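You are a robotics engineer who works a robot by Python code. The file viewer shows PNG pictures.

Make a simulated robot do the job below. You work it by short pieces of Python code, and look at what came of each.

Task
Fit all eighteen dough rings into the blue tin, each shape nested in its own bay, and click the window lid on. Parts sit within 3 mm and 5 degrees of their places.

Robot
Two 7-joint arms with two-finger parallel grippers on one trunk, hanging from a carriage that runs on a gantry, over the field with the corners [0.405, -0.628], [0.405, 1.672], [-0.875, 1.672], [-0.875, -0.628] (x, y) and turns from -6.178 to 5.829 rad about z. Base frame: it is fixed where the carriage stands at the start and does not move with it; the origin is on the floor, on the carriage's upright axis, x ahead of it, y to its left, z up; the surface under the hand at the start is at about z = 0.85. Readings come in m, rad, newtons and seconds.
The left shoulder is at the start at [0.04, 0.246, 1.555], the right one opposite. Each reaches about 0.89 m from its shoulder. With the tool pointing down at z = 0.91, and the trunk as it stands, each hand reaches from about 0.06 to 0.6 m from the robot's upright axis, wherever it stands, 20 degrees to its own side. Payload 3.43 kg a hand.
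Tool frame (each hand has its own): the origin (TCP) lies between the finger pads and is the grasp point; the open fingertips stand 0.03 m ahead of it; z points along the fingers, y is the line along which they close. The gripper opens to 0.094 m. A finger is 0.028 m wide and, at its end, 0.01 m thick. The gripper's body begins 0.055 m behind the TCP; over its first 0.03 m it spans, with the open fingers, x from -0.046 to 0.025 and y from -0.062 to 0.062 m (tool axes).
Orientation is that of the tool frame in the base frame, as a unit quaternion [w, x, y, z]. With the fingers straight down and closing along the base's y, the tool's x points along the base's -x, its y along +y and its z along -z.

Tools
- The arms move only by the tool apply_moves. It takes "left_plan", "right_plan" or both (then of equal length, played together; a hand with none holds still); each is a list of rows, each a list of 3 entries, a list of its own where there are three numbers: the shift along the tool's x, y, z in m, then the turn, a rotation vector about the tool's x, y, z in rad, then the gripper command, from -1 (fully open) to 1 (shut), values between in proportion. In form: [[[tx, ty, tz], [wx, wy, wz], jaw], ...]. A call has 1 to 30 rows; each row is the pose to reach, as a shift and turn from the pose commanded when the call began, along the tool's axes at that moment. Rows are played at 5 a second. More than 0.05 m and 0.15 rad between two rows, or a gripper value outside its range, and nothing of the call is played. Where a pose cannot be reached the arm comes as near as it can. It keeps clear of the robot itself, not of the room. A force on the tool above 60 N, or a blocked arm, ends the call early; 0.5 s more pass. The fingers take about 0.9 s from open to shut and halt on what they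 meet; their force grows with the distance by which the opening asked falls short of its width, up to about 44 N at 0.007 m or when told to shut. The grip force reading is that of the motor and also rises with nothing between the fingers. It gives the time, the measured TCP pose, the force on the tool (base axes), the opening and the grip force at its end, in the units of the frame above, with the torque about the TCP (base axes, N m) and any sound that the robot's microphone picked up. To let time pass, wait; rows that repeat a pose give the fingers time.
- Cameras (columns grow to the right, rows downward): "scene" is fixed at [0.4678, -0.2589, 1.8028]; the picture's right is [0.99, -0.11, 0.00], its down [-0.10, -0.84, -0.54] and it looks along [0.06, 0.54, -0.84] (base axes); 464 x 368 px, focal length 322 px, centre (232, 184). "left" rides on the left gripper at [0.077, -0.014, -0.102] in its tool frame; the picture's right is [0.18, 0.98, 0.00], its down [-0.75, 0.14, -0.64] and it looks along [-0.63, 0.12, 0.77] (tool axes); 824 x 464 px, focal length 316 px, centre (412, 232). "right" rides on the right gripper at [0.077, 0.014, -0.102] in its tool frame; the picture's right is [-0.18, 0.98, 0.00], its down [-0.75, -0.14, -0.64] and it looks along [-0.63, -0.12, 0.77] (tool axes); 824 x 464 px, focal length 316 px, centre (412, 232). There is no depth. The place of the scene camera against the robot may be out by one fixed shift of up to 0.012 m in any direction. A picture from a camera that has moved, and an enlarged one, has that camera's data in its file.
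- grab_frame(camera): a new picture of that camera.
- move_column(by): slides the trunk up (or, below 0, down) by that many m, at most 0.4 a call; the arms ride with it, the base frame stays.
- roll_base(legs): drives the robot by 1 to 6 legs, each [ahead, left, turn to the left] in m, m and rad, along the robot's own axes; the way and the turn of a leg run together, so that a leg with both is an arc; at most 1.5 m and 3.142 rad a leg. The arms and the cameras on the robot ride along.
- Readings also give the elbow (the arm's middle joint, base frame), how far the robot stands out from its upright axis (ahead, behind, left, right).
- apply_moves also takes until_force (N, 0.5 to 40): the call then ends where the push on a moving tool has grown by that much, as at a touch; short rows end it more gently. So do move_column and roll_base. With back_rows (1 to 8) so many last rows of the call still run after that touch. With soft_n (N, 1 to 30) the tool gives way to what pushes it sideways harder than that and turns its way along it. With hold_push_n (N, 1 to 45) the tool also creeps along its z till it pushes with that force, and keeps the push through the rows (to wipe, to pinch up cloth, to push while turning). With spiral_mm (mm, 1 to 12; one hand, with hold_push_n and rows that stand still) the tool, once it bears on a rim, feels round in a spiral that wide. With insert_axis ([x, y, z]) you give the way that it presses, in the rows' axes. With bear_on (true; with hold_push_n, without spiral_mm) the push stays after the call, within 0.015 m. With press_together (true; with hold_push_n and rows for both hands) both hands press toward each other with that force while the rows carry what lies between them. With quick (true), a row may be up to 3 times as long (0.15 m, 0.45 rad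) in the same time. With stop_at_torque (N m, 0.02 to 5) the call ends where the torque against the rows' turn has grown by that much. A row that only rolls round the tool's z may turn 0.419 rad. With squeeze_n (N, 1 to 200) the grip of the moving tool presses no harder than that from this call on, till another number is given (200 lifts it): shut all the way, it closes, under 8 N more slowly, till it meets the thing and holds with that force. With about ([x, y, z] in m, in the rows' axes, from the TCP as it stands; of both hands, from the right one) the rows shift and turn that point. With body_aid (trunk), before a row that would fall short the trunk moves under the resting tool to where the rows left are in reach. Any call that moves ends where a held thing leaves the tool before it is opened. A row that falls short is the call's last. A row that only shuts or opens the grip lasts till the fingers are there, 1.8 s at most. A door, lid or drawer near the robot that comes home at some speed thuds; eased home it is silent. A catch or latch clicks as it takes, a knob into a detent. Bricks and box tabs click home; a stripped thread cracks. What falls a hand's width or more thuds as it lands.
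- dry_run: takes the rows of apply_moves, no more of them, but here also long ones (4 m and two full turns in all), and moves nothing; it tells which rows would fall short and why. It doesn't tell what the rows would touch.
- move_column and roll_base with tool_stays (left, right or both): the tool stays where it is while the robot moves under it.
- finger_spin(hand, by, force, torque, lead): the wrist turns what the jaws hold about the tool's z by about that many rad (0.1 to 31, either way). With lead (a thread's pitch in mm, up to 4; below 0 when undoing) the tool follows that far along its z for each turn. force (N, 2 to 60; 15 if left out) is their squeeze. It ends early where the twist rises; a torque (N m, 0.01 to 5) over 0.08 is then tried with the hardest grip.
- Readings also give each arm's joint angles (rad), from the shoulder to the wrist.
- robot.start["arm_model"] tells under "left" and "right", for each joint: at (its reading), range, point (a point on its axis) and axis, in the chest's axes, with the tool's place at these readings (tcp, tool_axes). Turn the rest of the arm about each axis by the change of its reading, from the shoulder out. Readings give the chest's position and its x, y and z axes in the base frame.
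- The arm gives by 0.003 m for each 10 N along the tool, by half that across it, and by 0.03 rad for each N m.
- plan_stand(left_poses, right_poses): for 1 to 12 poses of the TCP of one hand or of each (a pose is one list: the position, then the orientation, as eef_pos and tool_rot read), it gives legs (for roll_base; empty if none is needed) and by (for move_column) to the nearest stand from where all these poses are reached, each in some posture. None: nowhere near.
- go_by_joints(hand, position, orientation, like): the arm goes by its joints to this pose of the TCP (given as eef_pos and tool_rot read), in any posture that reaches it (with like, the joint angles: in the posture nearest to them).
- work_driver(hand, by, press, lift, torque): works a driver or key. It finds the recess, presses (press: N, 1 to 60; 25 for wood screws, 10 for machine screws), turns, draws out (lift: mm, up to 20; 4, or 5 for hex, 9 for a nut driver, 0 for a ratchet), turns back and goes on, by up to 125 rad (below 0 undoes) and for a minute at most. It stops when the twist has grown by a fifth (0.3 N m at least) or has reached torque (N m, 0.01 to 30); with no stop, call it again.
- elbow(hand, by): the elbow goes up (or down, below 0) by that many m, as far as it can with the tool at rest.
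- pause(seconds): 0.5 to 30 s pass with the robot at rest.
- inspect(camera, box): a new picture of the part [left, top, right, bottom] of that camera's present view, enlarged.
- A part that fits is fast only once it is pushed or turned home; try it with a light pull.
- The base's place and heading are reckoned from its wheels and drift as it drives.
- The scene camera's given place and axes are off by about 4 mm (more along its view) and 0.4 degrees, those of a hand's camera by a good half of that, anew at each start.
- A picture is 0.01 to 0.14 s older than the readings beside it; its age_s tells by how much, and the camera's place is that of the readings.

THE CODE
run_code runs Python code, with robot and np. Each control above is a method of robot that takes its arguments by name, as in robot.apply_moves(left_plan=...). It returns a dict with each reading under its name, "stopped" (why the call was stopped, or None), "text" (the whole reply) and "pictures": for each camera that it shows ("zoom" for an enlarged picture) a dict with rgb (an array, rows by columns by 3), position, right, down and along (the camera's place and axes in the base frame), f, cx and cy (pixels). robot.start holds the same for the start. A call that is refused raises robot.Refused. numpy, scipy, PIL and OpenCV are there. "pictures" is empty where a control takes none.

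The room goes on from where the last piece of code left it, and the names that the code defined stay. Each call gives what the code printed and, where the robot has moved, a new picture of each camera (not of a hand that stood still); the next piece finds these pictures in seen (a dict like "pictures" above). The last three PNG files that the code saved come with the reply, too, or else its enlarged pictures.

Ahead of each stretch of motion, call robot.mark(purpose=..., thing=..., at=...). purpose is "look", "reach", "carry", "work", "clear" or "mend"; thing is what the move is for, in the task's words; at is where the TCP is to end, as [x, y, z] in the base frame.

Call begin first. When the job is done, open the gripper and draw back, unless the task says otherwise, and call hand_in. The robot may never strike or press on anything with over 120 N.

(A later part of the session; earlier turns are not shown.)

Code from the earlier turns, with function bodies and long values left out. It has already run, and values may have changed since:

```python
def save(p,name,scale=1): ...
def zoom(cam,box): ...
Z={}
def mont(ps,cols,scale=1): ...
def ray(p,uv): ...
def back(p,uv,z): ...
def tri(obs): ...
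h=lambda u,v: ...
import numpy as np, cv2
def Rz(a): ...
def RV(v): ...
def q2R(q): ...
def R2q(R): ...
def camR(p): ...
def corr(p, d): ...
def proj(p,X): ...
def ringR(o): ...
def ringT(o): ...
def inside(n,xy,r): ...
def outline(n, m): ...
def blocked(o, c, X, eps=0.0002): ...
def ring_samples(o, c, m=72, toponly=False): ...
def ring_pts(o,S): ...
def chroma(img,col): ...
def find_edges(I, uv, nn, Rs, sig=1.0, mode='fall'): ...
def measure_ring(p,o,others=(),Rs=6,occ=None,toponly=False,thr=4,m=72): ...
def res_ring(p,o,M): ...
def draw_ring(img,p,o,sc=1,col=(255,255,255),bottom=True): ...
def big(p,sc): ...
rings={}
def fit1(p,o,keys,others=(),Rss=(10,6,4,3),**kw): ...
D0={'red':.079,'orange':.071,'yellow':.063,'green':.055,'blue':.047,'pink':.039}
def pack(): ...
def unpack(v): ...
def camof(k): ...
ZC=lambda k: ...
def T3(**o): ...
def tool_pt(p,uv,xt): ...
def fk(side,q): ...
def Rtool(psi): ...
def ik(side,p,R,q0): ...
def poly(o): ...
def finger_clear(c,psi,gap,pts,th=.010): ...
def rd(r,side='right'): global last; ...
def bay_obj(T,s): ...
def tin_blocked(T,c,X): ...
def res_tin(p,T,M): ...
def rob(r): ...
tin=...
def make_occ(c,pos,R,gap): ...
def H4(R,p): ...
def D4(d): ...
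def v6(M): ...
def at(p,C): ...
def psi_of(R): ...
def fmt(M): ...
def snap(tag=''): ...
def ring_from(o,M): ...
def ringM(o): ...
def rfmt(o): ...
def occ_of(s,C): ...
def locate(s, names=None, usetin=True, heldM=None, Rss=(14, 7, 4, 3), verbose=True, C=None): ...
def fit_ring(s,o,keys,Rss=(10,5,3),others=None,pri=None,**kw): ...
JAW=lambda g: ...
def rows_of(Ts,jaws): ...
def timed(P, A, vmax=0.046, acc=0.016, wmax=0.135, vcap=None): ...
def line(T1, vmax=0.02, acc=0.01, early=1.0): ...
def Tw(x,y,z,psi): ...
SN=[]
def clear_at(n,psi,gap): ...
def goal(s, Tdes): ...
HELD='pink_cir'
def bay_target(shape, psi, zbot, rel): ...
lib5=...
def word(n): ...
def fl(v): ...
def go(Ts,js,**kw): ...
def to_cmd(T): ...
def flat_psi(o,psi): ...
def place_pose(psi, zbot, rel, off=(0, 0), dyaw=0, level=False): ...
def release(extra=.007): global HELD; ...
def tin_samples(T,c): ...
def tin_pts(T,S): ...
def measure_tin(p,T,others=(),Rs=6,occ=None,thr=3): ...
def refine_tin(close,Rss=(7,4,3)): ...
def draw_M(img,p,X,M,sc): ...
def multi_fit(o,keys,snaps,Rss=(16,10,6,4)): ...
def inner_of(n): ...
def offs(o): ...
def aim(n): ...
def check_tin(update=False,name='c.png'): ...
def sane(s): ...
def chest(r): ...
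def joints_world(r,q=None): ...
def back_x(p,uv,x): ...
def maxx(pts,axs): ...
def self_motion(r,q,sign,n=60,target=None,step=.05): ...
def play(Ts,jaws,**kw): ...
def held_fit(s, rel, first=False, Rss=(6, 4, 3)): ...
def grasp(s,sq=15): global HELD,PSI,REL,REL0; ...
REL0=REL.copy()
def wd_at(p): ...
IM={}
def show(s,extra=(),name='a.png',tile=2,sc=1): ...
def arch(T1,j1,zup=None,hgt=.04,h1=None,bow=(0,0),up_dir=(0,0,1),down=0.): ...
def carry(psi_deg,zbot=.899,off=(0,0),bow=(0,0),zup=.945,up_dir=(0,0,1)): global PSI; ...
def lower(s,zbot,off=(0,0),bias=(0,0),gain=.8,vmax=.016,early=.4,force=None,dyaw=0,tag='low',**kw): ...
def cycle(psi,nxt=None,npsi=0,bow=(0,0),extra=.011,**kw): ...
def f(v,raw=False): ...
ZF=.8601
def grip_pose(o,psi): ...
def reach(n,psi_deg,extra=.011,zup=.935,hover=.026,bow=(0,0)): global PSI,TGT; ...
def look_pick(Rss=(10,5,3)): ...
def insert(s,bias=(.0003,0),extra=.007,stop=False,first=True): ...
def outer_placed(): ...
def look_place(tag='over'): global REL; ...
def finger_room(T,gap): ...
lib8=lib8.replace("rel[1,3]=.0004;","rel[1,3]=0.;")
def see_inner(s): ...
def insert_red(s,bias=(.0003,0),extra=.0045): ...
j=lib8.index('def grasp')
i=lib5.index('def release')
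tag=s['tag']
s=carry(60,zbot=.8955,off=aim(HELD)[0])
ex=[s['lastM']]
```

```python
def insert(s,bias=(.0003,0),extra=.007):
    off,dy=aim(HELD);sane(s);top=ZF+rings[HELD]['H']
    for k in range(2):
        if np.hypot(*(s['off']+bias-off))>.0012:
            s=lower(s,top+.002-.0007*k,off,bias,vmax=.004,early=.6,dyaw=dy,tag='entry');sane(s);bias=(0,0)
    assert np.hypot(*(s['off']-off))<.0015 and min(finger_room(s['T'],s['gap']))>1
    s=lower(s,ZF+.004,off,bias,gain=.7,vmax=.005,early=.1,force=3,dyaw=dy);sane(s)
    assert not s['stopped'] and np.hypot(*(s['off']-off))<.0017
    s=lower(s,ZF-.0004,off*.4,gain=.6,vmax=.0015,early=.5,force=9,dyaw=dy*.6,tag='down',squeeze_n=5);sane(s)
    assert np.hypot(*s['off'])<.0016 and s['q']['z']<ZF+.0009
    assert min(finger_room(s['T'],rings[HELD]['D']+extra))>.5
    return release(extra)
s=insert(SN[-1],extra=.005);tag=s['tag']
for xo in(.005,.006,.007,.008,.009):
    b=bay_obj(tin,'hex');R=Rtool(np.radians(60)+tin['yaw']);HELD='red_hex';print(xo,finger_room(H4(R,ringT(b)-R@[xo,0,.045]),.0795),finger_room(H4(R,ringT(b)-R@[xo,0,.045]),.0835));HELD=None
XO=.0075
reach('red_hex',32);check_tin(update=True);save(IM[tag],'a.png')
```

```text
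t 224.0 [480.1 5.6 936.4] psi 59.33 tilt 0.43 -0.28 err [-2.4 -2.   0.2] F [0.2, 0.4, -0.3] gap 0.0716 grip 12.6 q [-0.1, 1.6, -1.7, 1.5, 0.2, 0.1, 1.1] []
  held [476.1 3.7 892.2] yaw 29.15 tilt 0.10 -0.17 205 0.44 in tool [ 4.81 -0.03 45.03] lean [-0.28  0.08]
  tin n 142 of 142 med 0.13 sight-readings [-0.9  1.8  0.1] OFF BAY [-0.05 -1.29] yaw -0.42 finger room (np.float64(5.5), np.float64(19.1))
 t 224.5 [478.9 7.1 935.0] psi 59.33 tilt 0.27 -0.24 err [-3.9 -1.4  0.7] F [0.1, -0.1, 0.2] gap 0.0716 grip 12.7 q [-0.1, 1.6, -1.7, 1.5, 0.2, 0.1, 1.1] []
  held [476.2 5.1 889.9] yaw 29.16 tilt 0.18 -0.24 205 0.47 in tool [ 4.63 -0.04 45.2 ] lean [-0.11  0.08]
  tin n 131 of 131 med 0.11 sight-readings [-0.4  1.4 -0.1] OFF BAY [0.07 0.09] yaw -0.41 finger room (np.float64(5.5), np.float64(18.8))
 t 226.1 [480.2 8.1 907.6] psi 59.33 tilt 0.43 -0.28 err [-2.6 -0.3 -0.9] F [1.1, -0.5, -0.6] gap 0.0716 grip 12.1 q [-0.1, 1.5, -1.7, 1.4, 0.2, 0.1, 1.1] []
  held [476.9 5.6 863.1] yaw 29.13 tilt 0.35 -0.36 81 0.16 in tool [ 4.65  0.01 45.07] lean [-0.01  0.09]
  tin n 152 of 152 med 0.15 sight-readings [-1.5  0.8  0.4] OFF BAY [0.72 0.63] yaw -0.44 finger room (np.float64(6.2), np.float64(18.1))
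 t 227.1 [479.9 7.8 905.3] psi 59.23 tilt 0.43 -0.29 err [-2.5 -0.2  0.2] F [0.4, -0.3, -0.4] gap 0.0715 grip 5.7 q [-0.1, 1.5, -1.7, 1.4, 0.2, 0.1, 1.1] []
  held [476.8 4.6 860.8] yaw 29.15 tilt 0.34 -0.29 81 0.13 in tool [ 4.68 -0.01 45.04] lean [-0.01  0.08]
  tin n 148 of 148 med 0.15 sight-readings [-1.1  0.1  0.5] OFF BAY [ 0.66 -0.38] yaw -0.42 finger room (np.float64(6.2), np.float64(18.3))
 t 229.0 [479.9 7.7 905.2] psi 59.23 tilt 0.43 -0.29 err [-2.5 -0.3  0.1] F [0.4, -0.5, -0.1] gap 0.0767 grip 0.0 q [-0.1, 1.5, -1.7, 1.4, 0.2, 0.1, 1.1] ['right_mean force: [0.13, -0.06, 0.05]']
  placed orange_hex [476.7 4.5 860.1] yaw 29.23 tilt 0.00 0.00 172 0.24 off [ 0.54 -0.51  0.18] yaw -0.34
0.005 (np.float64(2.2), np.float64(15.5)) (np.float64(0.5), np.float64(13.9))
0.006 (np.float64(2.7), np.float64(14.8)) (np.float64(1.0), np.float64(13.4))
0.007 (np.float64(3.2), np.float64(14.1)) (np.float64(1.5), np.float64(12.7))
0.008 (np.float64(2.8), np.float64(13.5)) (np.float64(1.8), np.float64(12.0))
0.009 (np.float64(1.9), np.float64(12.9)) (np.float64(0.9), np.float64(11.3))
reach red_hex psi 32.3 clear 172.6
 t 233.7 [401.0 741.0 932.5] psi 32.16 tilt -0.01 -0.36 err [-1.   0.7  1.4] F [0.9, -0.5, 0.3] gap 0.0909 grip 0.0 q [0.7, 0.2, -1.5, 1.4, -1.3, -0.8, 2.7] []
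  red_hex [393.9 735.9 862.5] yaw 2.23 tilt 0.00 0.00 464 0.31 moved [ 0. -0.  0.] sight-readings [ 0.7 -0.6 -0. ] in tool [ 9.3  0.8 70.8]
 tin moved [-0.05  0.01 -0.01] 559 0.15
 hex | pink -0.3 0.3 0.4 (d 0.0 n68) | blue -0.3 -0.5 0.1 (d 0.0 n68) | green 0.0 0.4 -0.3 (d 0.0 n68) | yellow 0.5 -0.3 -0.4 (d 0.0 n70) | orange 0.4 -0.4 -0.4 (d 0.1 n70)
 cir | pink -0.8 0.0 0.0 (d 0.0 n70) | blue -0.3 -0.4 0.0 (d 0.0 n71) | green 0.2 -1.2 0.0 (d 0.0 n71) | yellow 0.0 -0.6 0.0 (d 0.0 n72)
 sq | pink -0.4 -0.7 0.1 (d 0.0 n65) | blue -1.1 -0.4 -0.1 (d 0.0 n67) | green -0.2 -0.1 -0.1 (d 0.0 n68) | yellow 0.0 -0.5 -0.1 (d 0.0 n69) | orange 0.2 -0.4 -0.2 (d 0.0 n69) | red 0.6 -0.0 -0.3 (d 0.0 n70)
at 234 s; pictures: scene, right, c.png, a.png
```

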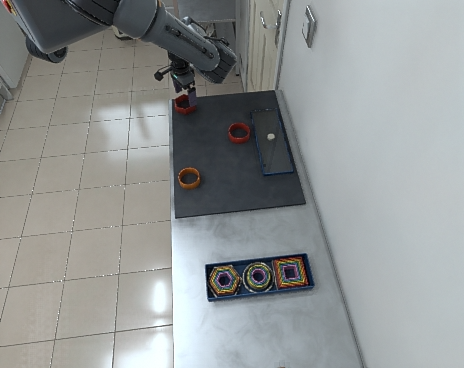

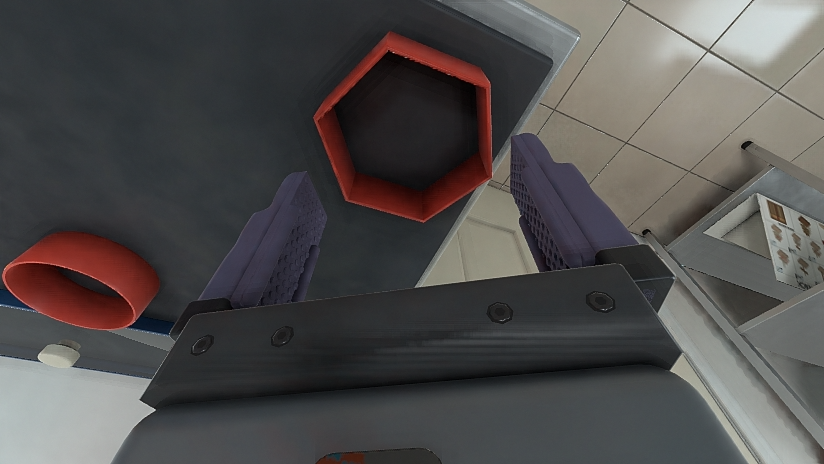

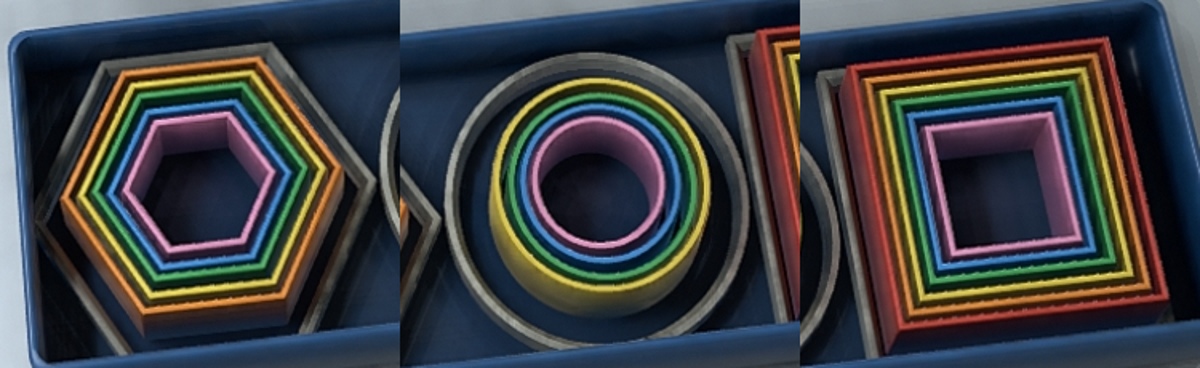

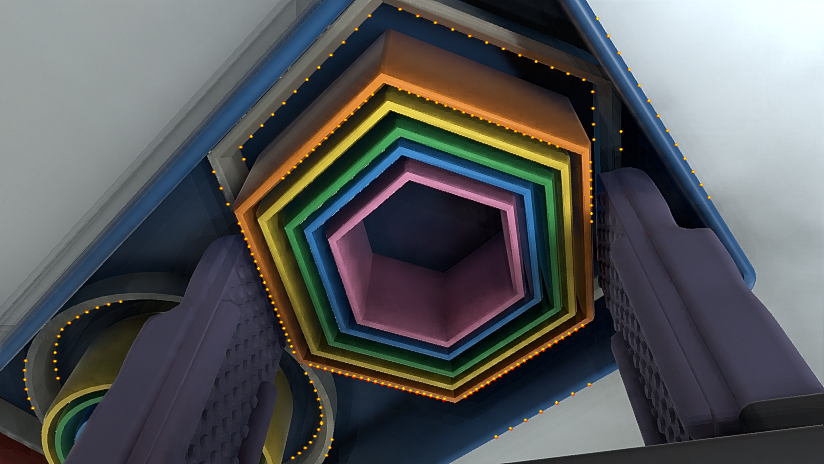

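```python
s=grasp(SN[-1]);s=carry(60,zbot=.8955,off=aim(HELD)[0]);ex=[s['lastM']];see_inner(s);show(s,ex+[s['lastM']])
```

```text
t 235.1 [399.9 738.8 906.5] psi 32.16 tilt 0.14 -0.08 err [-0.6 -1.4  1.4] F [0.2, 1.6, 0.1] gap 0.0909 grip 0.2 q [0.7, 0.2, -1.5, 1.3, -1.2, -0.8, 2.6] []
  red_hex [393.9 735.9 862.5] yaw 2.26 tilt 0.00 0.00 441 0.34 moved [0. 0. 0.] sight-readings [ 0.3 -0.2  1. ] in tool [ 7.2  0.4 45.2]
 t 236.4 [399.9 739.2 906.9] psi 32.16 tilt 0.14 -0.08 err [-0.6 -1.   1.8] F [-0.9, 0.0, -0.5] gap 0.0791 grip 11.9 q [0.7, 0.2, -1.5, 1.3, -1.2, -0.8, 2.6] ['right_mean force: [-0.17, 0.28, 0.02]']
  held [394.0 735.4 862.4] yaw 2.07 tilt -0.11 -0.02 208 0.29 in tool [ 7.43 -0.07 45.4 ] lean [-0.11  0.24]
 t 241.2 [482.1 10.8 941.1] psi 59.49 tilt 0.31 -0.09 err [-2.1  0.3  0.5] F [-0.3, 0.1, -0.8] gap 0.0790 grip 13.0 q [0.2, 1.6, -1.9, 1.5, 0.2, 0.1, 1.1] []
  held [476.7 5.0 895.2] yaw 29.13 tilt 0.06 -0.23 208 0.44 in tool [ 7.48 -0.06 45.63] lean [-0.12  0.22]
  tin n 184 of 184 med 0.11 sight-readings [-0.7  0.7 -0.1] OFF BAY [ 0.54 -0.  ] yaw -0.44 finger room (np.float64(3.3), np.float64(13.6))
  inner ring seen at [ 0.5505 -0.3199] known [ 0.4377 -0.4078] 151 0.18
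at 241 s; pictures: scene, right, a.png
```

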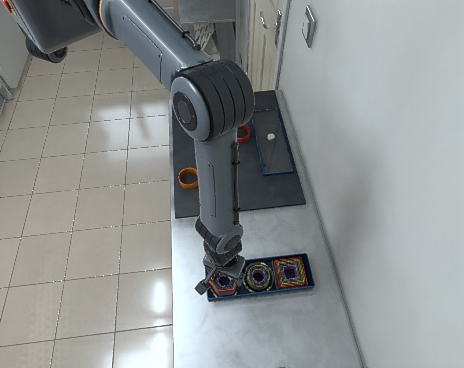

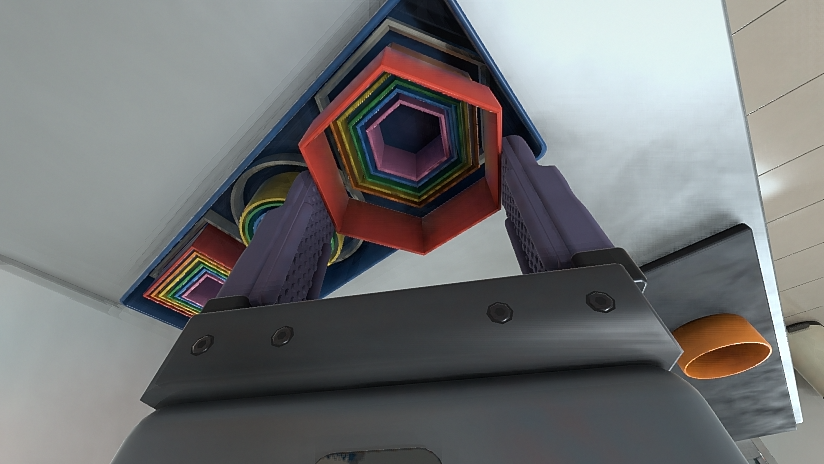

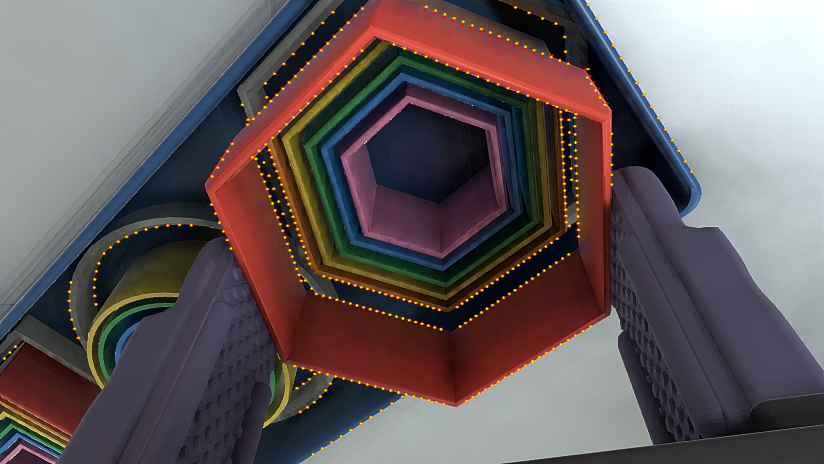

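```python
def insert_red(s,bias=(.0003,0),extra=.004,fin=(0,0)):
    off,dy=aim(HELD);sane(s);top=ZF+rings[HELD]['H']
    for k in range(2):
        if np.hypot(*(s['off']+bias-off))>.0012:
            s=lower(s,top+.002-.0007*k,off,bias,vmax=.004,early=.6,dyaw=dy,tag='entry');sane(s);bias=(0,0)
    assert np.hypot(*(s['off']-off))<.0015 and min(finger_room(s['T'],s['gap']))>1
    s=lower(s,tin['zb']+.001,off,bias,gain=.7,vmax=.005,early=.12,force=3,dyaw=0);sane(s)
    assert not s['stopped'] and np.hypot(*s['off'])<.0017
    s=lower(s,ZF-.0005,fin,gain=.7,vmax=.002,early=.3,force=7,tag='down',squeeze_n=5);sane(s)
    assert np.hypot(*s['off'])<.0016 and s['q']['z']<ZF+.0009
    assert min(finger_room(s['T'],D0['red']+extra+.0005))>.3
    return release(extra)
s=insert_red(SN[-1],bias=(.0002,0),fin=(.0002,-.0002));tag=s['tag']
XO=0.
reach('orange_cir',52);check_tin(update=True);save(IM[tag],'a.png')
```

```text
t 242.6 [480.7 9.0 916.9] psi 59.49 tilt 0.31 -0.09 err [-3.1 -1.3  0.7] F [-0.7, -0.9, 0.0] gap 0.0790 grip 12.9 q [0.2, 1.5, -1.9, 1.4, 0.2, 0.1, 1.1] []
  held [475.9 4.1 871.4] yaw 29.13 tilt 0.28 -0.48 86 0.18 in tool [ 7.3  -0.04 45.73] lean [0.22 0.23]
  tin n 140 of 140 med 0.17 sight-readings [-1.5  1.3 -0.2] OFF BAY [-0.23 -0.87] yaw -0.44 finger room (np.float64(3.3), np.float64(14.7))
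 t 244.2 [481.8 10.4 906.0] psi 59.33 tilt 0.26 0.01 err [-2.2 -0.4  1.6] F [-0.2, 1.2, 3.4] gap 0.0795 grip 6.2 q [0.1, 1.5, -1.9, 1.4, 0.2, 0.1, 1.2] []
  held [476.7 5.0 860.3] yaw 29.11 tilt 0.13 -0.34 86 0.2 in tool [ 7.38 -0.08 45.66] lean [0.1 0.2]
  tin n 121 of 121 med 0.10 sight-readings [-1.3  0.4 -0.4] OFF BAY [0.52 0.05] yaw -0.46 finger room (np.float64(3.1), np.float64(13.6))
 t 245.7 [481.7 10.1 906.1] psi 59.49 tilt 0.16 -0.04 err [-2.3 -0.7  1.7] F [0.6, -1.0, -0.2] gap 0.0834 grip 0.1 q [0.1, 1.5, -1.9, 1.4, 0.2, 0.1, 1.2] ['right_mean force: [-0.17, 0.01, -0.16]']
  placed red_hex [476.5 4.8 860.1] yaw 29.26 tilt 0.00 0.00 142 0.23 off [ 0.41 -0.15  0.18] yaw -0.31
reach orange_cir psi 52.0 clear 209.9
 t 248.8 [395.0 369.0 932.7] psi 51.95 tilt -0.00 -0.26 err [-1.8 -0.9  0.2] F [0.1, -0.2, -0.3] gap 0.0827 grip 0.0 q [0.3, 1.2, -1.7, 2.1, -0.4, -0.8, 1.6] []
  orange_cir [393.3 370.1 862.5] yaw 1.02 tilt 0.00 0.00 478 0.2 moved [0. 0. 0.] sight-readings [ 0.3  0.2 -0.1] in tool [ 0.8  1.8 70.9]
 tin moved [-0.34  0.1  -0.03] 513 0.18
 hex | pink -0.3 0.3 0.3 (d 0.1 n68) | blue -0.3 -0.5 0.1 (d 0.1 n68) | green 0.1 0.4 -0.2 (d 0.1 n68) | yellow 0.6 -0.3 -0.4 (d 0.1 n70) | orange 0.5 -0.4 -0.4 (d 0.1 n70) | red 0.4 0.1 -0.4 (d 0.2 n70)
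 cir | pink -0.7 0.0 0.0 (d 0.1 n70) | blue -0.3 -0.4 0.0 (d 0.1 n71) | green 0.2 -1.2 0.0 (d 0.1 n72) | yellow 0.1 -0.6 0.0 (d 0.1 n72)
 sq | pink -0.3 -0.7 0.1 (d 0.1 n65) | blue -1.0 -0.4 -0.1 (d 0.1 n67) | green -0.1 -0.1 -0.1 (d 0.1 n68) | yellow 0.1 -0.5 -0.1 (d 0.1 n69) | orange 0.3 -0.4 -0.2 (d 0.1 n69) | red 0.7 -0.0 -0.3 (d 0.1 n70)
at 249 s; pictures: scene, right, c.png, a.png
```

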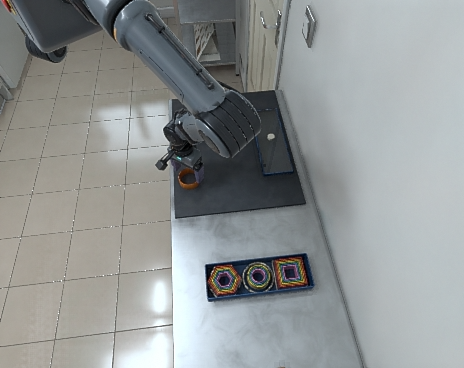

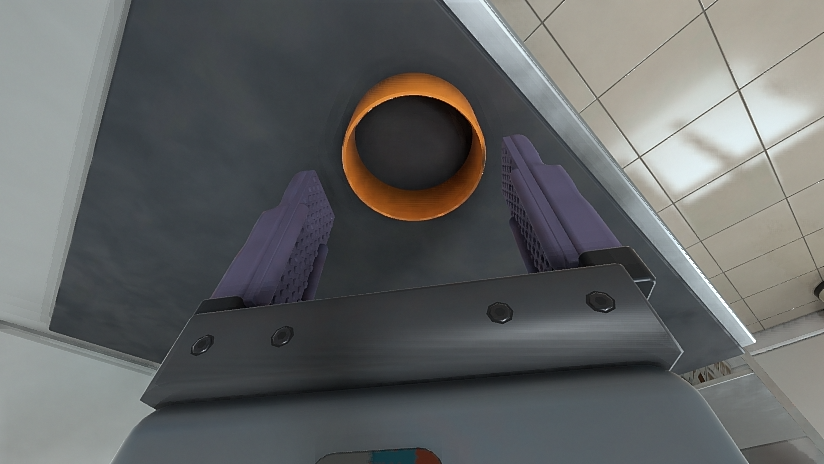

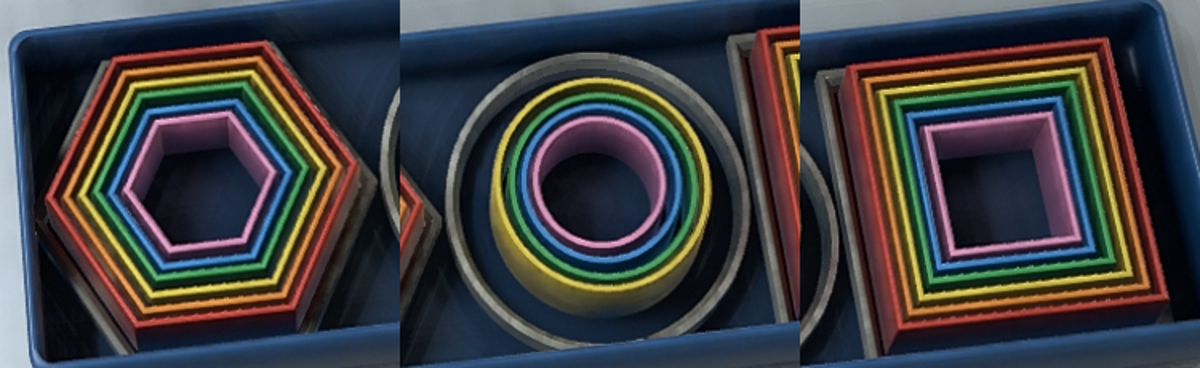

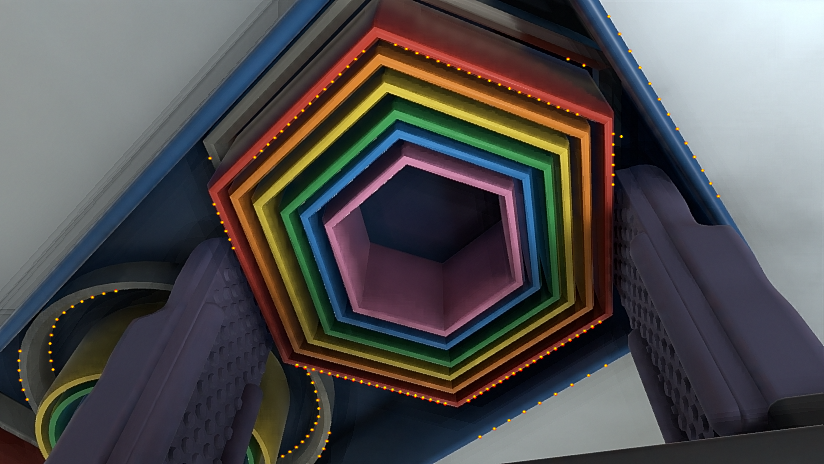

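```python
s=grasp(SN[-1]);s=carry(52,zbot=.8955,off=aim(HELD)[0]);ex=[s['lastM']];see_inner(s);show(s,ex+[s['lastM']])
```

```text
t 250.2 [392.9 370.6 907.6] psi 51.95 tilt -0.00 -0.26 err [-2.2  0.2  1. ] F [1.0, -0.4, 0.1] gap 0.0827 grip 0.1 q [0.3, 1.2, -1.7, 2.0, -0.3, -0.8, 1.5] []
  orange_cir [393.3 370.1 862.5] yaw 1.02 tilt 0.00 0.00 431 0.29 moved [0. 0. 0.] sight-readings [0.1 0.4 0.7] in tool [ 0.6 -0.3 45.7]
 t 251.6 [392.9 370.6 907.5] psi 51.95 tilt -0.00 -0.26 err [-2.2  0.2  0.9] F [-0.6, 0.4, 0.3] gap 0.0716 grip 12.1 q [0.3, 1.2, -1.7, 2.0, -0.3, -0.8, 1.5] ['right_mean force: [-0.05, -0.08, 0.11]']
  held [393.0 370.3 862.7] yaw 1.02 tilt -0.03 0.07 203 0.21 in tool [ 0.65  0.1  45.52] lean [-0.28 -0.3 ]
 t 255.1 [576.4 3.1 940.6] psi 51.95 tilt 0.15 -0.82 err [-2.8 -1.   0.2] F [-0.6, -0.4, 0.3] gap 0.0716 grip 12.6 q [0.3, 1.5, -1.8, 1.3, -0.0, 0.2, 1.2] []
  held [575.8 2.8 895.8] yaw 0.95 tilt -0.01 -0.36 196 0.31 in tool [ 0.84  0.12 45.45] lean [-0.35 -0.28]
  tin n 163 of 223 med 0.15 sight-readings [-0.6  0.6  0.2] OFF BAY [ 0.86 -1.49] yaw 0.00 finger room (np.float64(6.7), np.float64(8.3))
  inner ring seen at [ 0.1805 -0.5709] known [ 0.108  -0.5573] 135 0.3
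at 255 s; pictures: scene, right, a.png
```

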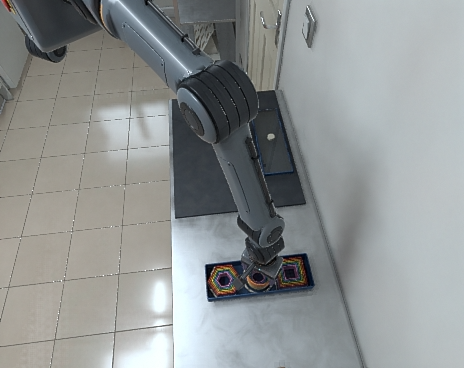

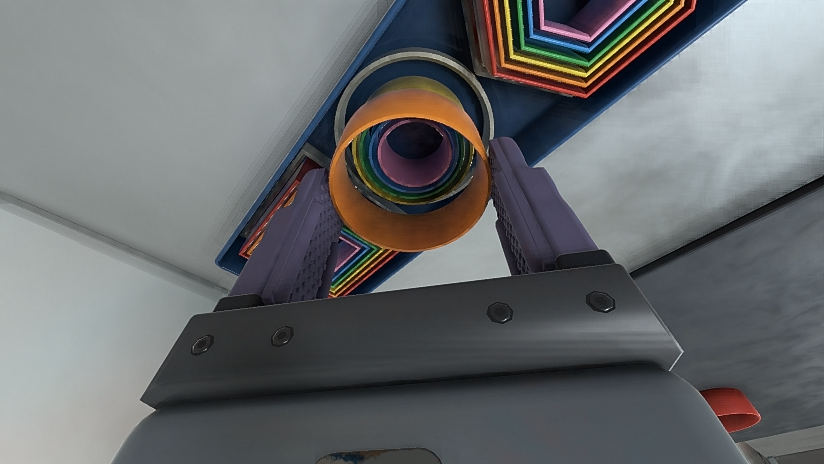

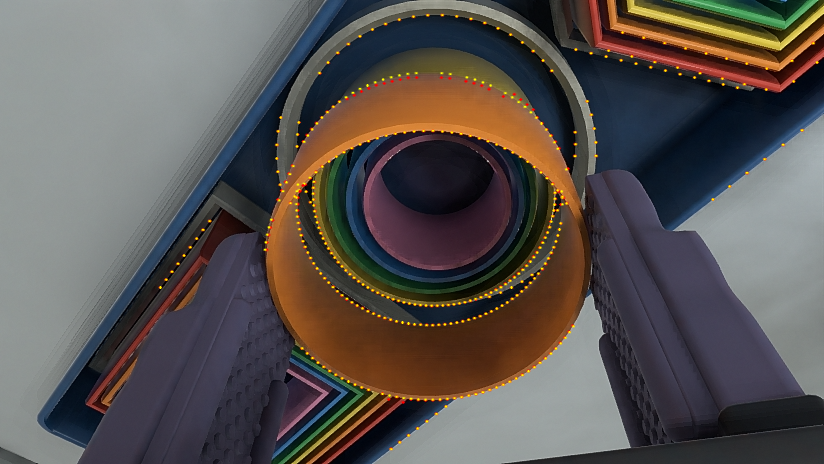

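```python
s=insert(SN[-1],bias=(.0002,0),extra=.005);tag=s['tag']
b=bay_obj(tin,'cir');HELD='red_cir'
for a in(48,50,52,54,56):
    R=Rtool(np.radians(a));print(a,finger_room(H4(R,ringT(b)-R@[0,0,.045]),.0835))
HELD=None
reach('red_cir',30);check_tin(update=True);save(IM[tag],'a.png')
```

```text
t 255.7 [576.4 3.8 936.2] psi 51.95 tilt 0.15 -0.82 err [-1.9 -1.2  0.6] F [-0.4, 0.2, -0.2] gap 0.0716 grip 12.8 q [0.3, 1.5, -1.8, 1.3, -0.0, 0.2, 1.2] []
  held [574.8 4.5 890.7] yaw 0.99 tilt 0.03 -0.34 196 0.34 in tool [ 0.79  0.12 45.51] lean [-0.3 -0.3]
  tin n 172 of 232 med 0.14 sight-readings [-1.1  0.5 -0.6] OFF BAY [-0.15  0.25] yaw 0.00 finger room (np.float64(6.9), np.float64(9.0))
 t 257.3 [575.1 3.7 910.4] psi 51.95 tilt 0.15 -0.82 err [-3.2 -0.9  1.4] F [0.1, 0.0, 0.1] gap 0.0716 grip 12.8 q [0.2, 1.4, -1.8, 1.2, -0.0, 0.3, 1.3] []
  held [574.5 4.5 864.5] yaw 0.89 tilt 0.30 -0.63 87 0.16 in tool [ 0.49  0.12 45.73] lean [ 0.03 -0.29]
  tin n 96 of 148 med 0.12 sight-readings [-0.3  0.5 -0.6] OFF BAY [-0.42  0.26] yaw 0.00 finger room (np.float64(7.1), np.float64(9.5))
 t 258.4 [578.5 3.6 905.7] psi 52.05 tilt 0.25 -0.26 err [-0.4 -0.8  1.5] F [-0.7, 0.7, 3.6] gap 0.0715 grip 5.1 q [0.2, 1.4, -1.8, 1.2, -0.0, 0.3, 1.3] []
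  held [575.4 3.9 860.4] yaw 0.91 tilt 0.18 -0.12 87 0.09 in tool [ 0.54  0.13 45.68] lean [-0.02 -0.28]
  tin n 92 of 143 med 0.12 sight-readings [-1.8  0.9 -0. ] OFF BAY [ 0.5  -0.33] yaw 0.00 finger room (np.float64(7.6), np.float64(8.5))
 t 259.2 [577.1 4.0 904.9] psi 52.05 tilt 0.15 -0.31 err [-1.8 -0.4  0.7] F [-0.5, -1.0, 0.8] gap 0.0759 grip 0.0 q [0.2, 1.4, -1.8, 1.2, -0.0, 0.3, 1.3] ['right_mean force: [0.1, 0.45, 1.66]']
  placed orange_cir [575.4 3.9 860.1] yaw 0.90 tilt 0.00 0.00 158 0.34 off [ 0.42 -0.36  0.18] yaw 0.00
48 (np.float64(1.9), np.float64(6.4))
50 (np.float64(2.9), np.float64(5.1))
52 (np.float64(4.0), np.float64(4.4))
54 (np.float64(5.2), np.float64(4.4))
56 (np.float64(6.4), np.float64(3.5))
reach red_cir psi 30.0 clear 21.4
 t 263.1 [594.8 552.1 934.6] psi 29.91 tilt 0.34 -0.38 err [ 0.6 -1.5  2.2] F [-0.6, 0.0, 0.8] gap 0.0899 grip 0.0 q [0.7, 0.8, -1.4, 1.6, -1.1, -0.6, 2.2] []
  red_cir [591.3 553.3 862.5] yaw -1.61 tilt 0.00 0.00 482 0.28 moved [ 0. -0.  0.] sight-readings [-1.8  0.6  0.5] in tool [ 1.4  1.  72.9]
 tin moved [-0.35  0.1  -0.03] 465 0.2
 hex | pink -0.2 0.3 0.3 (d 0.0 n68) | blue -0.3 -0.5 0.1 (d 0.0 n68) | green 0.1 0.4 -0.3 (d 0.0 n68) | yellow 0.6 -0.3 -0.4 (d 0.0 n70) | orange 0.5 -0.4 -0.4 (d 0.0 n70) | red 0.4 0.1 -0.4 (d 0.0 n70)
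 cir | pink -0.7 0.1 0.0 (d 0.0 n70) | blue -0.2 -0.4 0.0 (d 0.0 n71) | green 0.2 -1.2 0.0 (d 0.0 n72) | yellow -0.0 -0.3 0.0 (d 0.3 n72) | orange 0.4 -0.3 0.0 (d 0.1 n73)
 sq | pink -0.3 -0.7 0.1 (d 0.0 n65) | blue -1.0 -0.4 -0.1 (d 0.0 n67) | green -0.1 -0.1 -0.1 (d 0.0 n68) | yellow 0.1 -0.5 -0.1 (d 0.0 n69) | orange 0.3 -0.4 -0.2 (d 0.0 n69) | red 0.7 -0.0 -0.2 (d 0.0 n70)
at 263 s; pictures: scene, right, c.png, a.png
```

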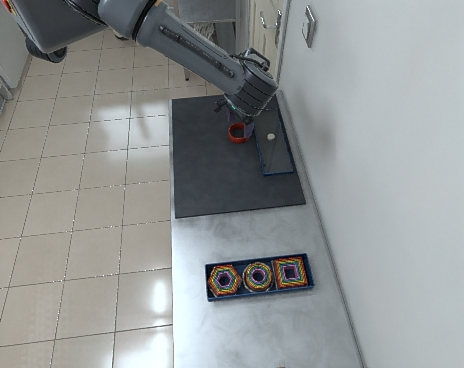

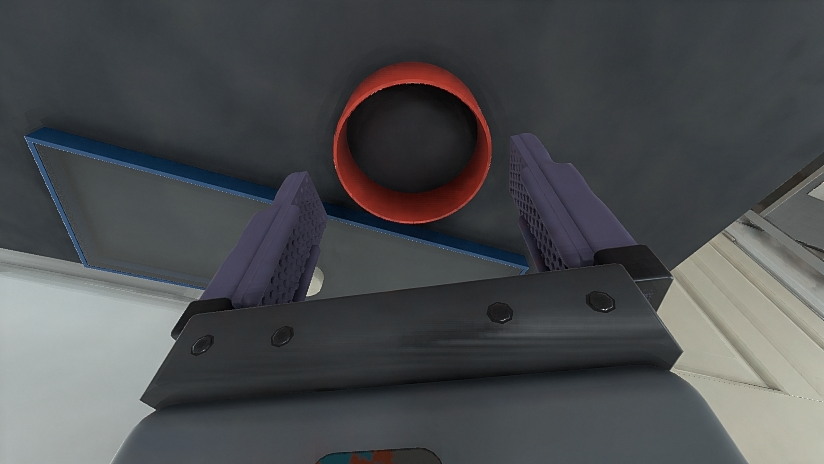

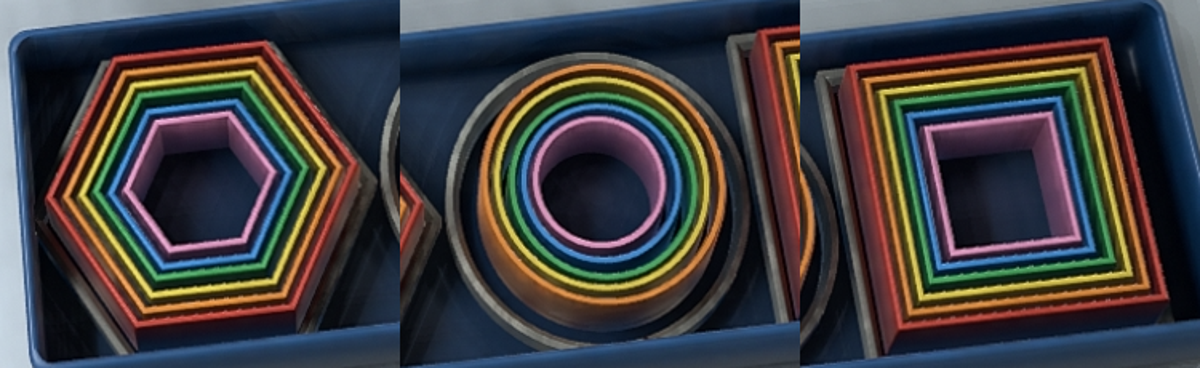

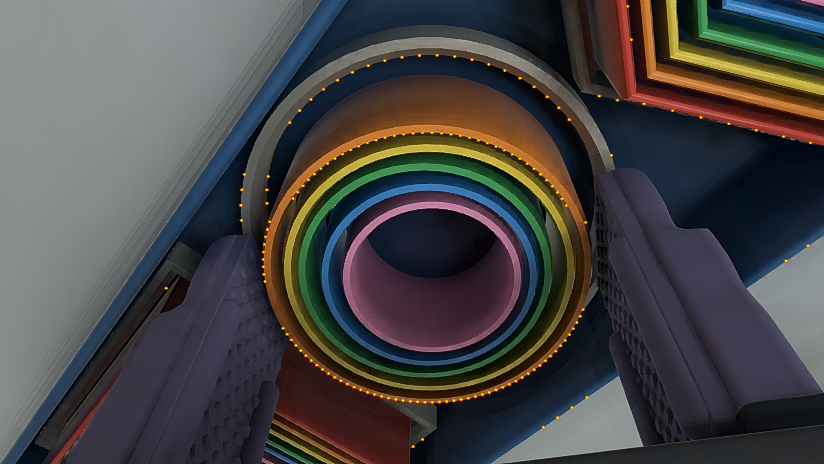

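```python
s=grasp(SN[-1]);s=carry(53,zbot=.8955,off=aim(HELD)[0]);ex=[s['lastM']];see_inner(s);show(s,ex+[s['lastM']])
```

```text
t 264.5 [591.3 553.4 907.6] psi 29.91 tilt -0.08 -0.14 err [-1.4 -0.6  3.2] F [0.0, -1.0, -0.5] gap 0.0899 grip 0.0 q [0.7, 0.8, -1.4, 1.5, -1.0, -0.6, 2.2] []
  red_cir [591.3 553.3 862.5] yaw -1.61 tilt 0.00 0.00 436 0.37 moved [0. 0. 0.] sight-readings [-0.  -0.6 -0.3] in tool [-0.7  0.7 45.5]
 t 265.9 [591.9 553.1 908.6] psi 29.91 tilt -0.08 -0.14 err [-0.8 -0.9  4.2] F [0.4, 0.5, -0.3] gap 0.0803 grip 11.9 q [0.7, 0.7, -1.4, 1.5, -1.0, -0.6, 2.2] ['right_mean force: [0.05, -0.06, -0.03]']
  held [590.8 552.4 862.8] yaw -1.61 tilt -0.01 0.07 214 0.3 in tool [ 0.15  0.14 45.18] lean [-0.15 -0.29]
 t 270.1 [576.5 3.6 939.6] psi 52.98 tilt 0.31 -0.62 err [-2.4 -0.7 -0.1] F [-0.2, 0.6, -0.5] gap 0.0803 grip 12.3 q [0.2, 1.6, -1.7, 1.3, -0.1, 0.2, 1.2] []
  held [576.0 4.1 894.5] yaw 21.52 tilt 0.29 -0.32 194 0.38 in tool [ 0.25  0.14 45.28] lean [-0.14 -0.29]
  tin n 138 of 199 med 0.15 sight-readings [-0.7  0.6 -0.1] OFF BAY [ 1.04 -0.14] yaw 0.00 finger room (np.float64(5.4), np.float64(4.9))
  inner ring seen at [ 0.5107 -0.2748] known [ 0.3647 -0.317 ] 142 0.16
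at 270 s; pictures: scene, right, a.png
```

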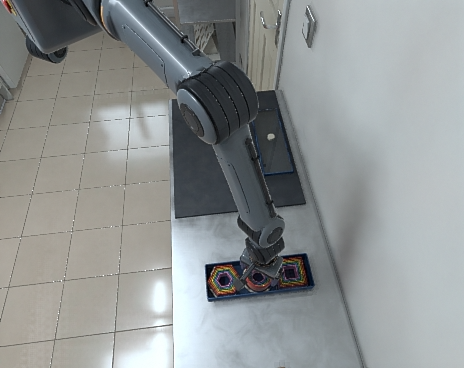

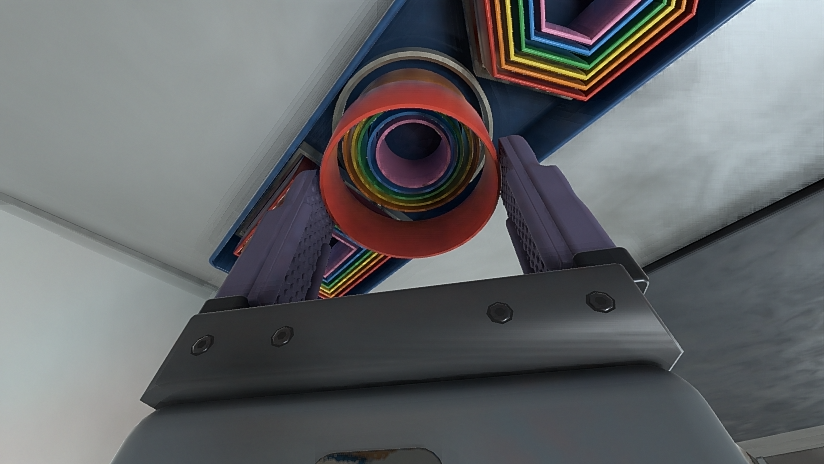

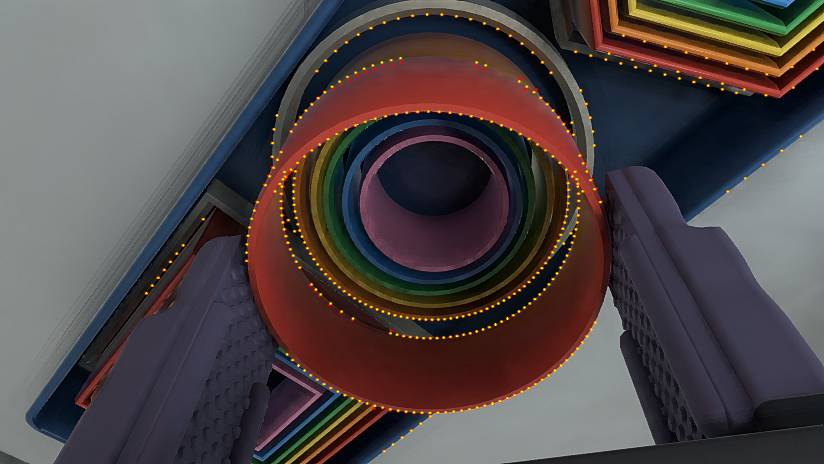

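```python
s=insert_red(SN[-1],bias=(0,0),extra=.005);tag=s['tag'];save(IM[tag],'a.png')
Z['sl1']=zoom('scene',[240,100,316,160]);Z['sl2']=zoom('scene',[240,125,316,185])
x=[x for x in SN if x['tag']=='hover pink_sq'][0];y=[x for x in SN if x['tag']=='hover yellow_sq'][0]
save(x['tiles'][1],'b.png',1.5)
```

```text
t 271.5 [576.0 3.1 916.5] psi 52.98 tilt 0.31 -0.62 err [-2.1 -1.   0.5] F [0.1, -0.3, 0.3] gap 0.0803 grip 12.0 q [0.2, 1.5, -1.7, 1.2, -0.0, 0.3, 1.2] []
  held [575.5 4.0 871.8] yaw 21.41 tilt 0.48 -0.53 92 0.19 in tool [ 0.04  0.17 45.37] lean [ 0.08 -0.28]
  tin n 88 of 148 med 0.17 sight-readings [-0.9  0.4 -0.3] OFF BAY [ 0.55 -0.29] yaw 0.00 finger room (np.float64(5.0), np.float64(5.3))
 t 273.2 [576.0 4.1 905.3] psi 52.98 tilt 0.31 -0.62 err [-1.7 -0.2  1.5] F [-1.1, 1.5, 2.7] gap 0.0805 grip 5.4 q [0.2, 1.4, -1.7, 1.2, -0.0, 0.3, 1.2] []
  held [575.0 4.3 860.1] yaw 21.41 tilt 0.27 -0.38 91 0.12 in tool [-0.05  0.15 45.66] lean [-0.18 -0.29]
  tin n 39 of 91 med 0.17 sight-readings [-1.1 -0.3 -0.3] OFF BAY [0.08 0.09] yaw 0.00 finger room (np.float64(5.3), np.float64(5.8))
 t 274.4 [576.6 4.1 903.5] psi 52.98 tilt 0.31 -0.62 err [-1.1 -0.2 -0.3] F [0.4, 0.1, 0.5] gap 0.0911 grip 0.0 q [0.2, 1.4, -1.7, 1.2, -0.0, 0.3, 1.2] ['right_mean force: [-0.47, 0.31, 0.79]']
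  placed red_cir [574.9 4.0 860.1] yaw 21.44 tilt 0.00 0.00 191 0.44 off [-0.   -0.23  0.18] yaw 0.00
at 275 s; pictures: scene, right, a.png, b.png
```

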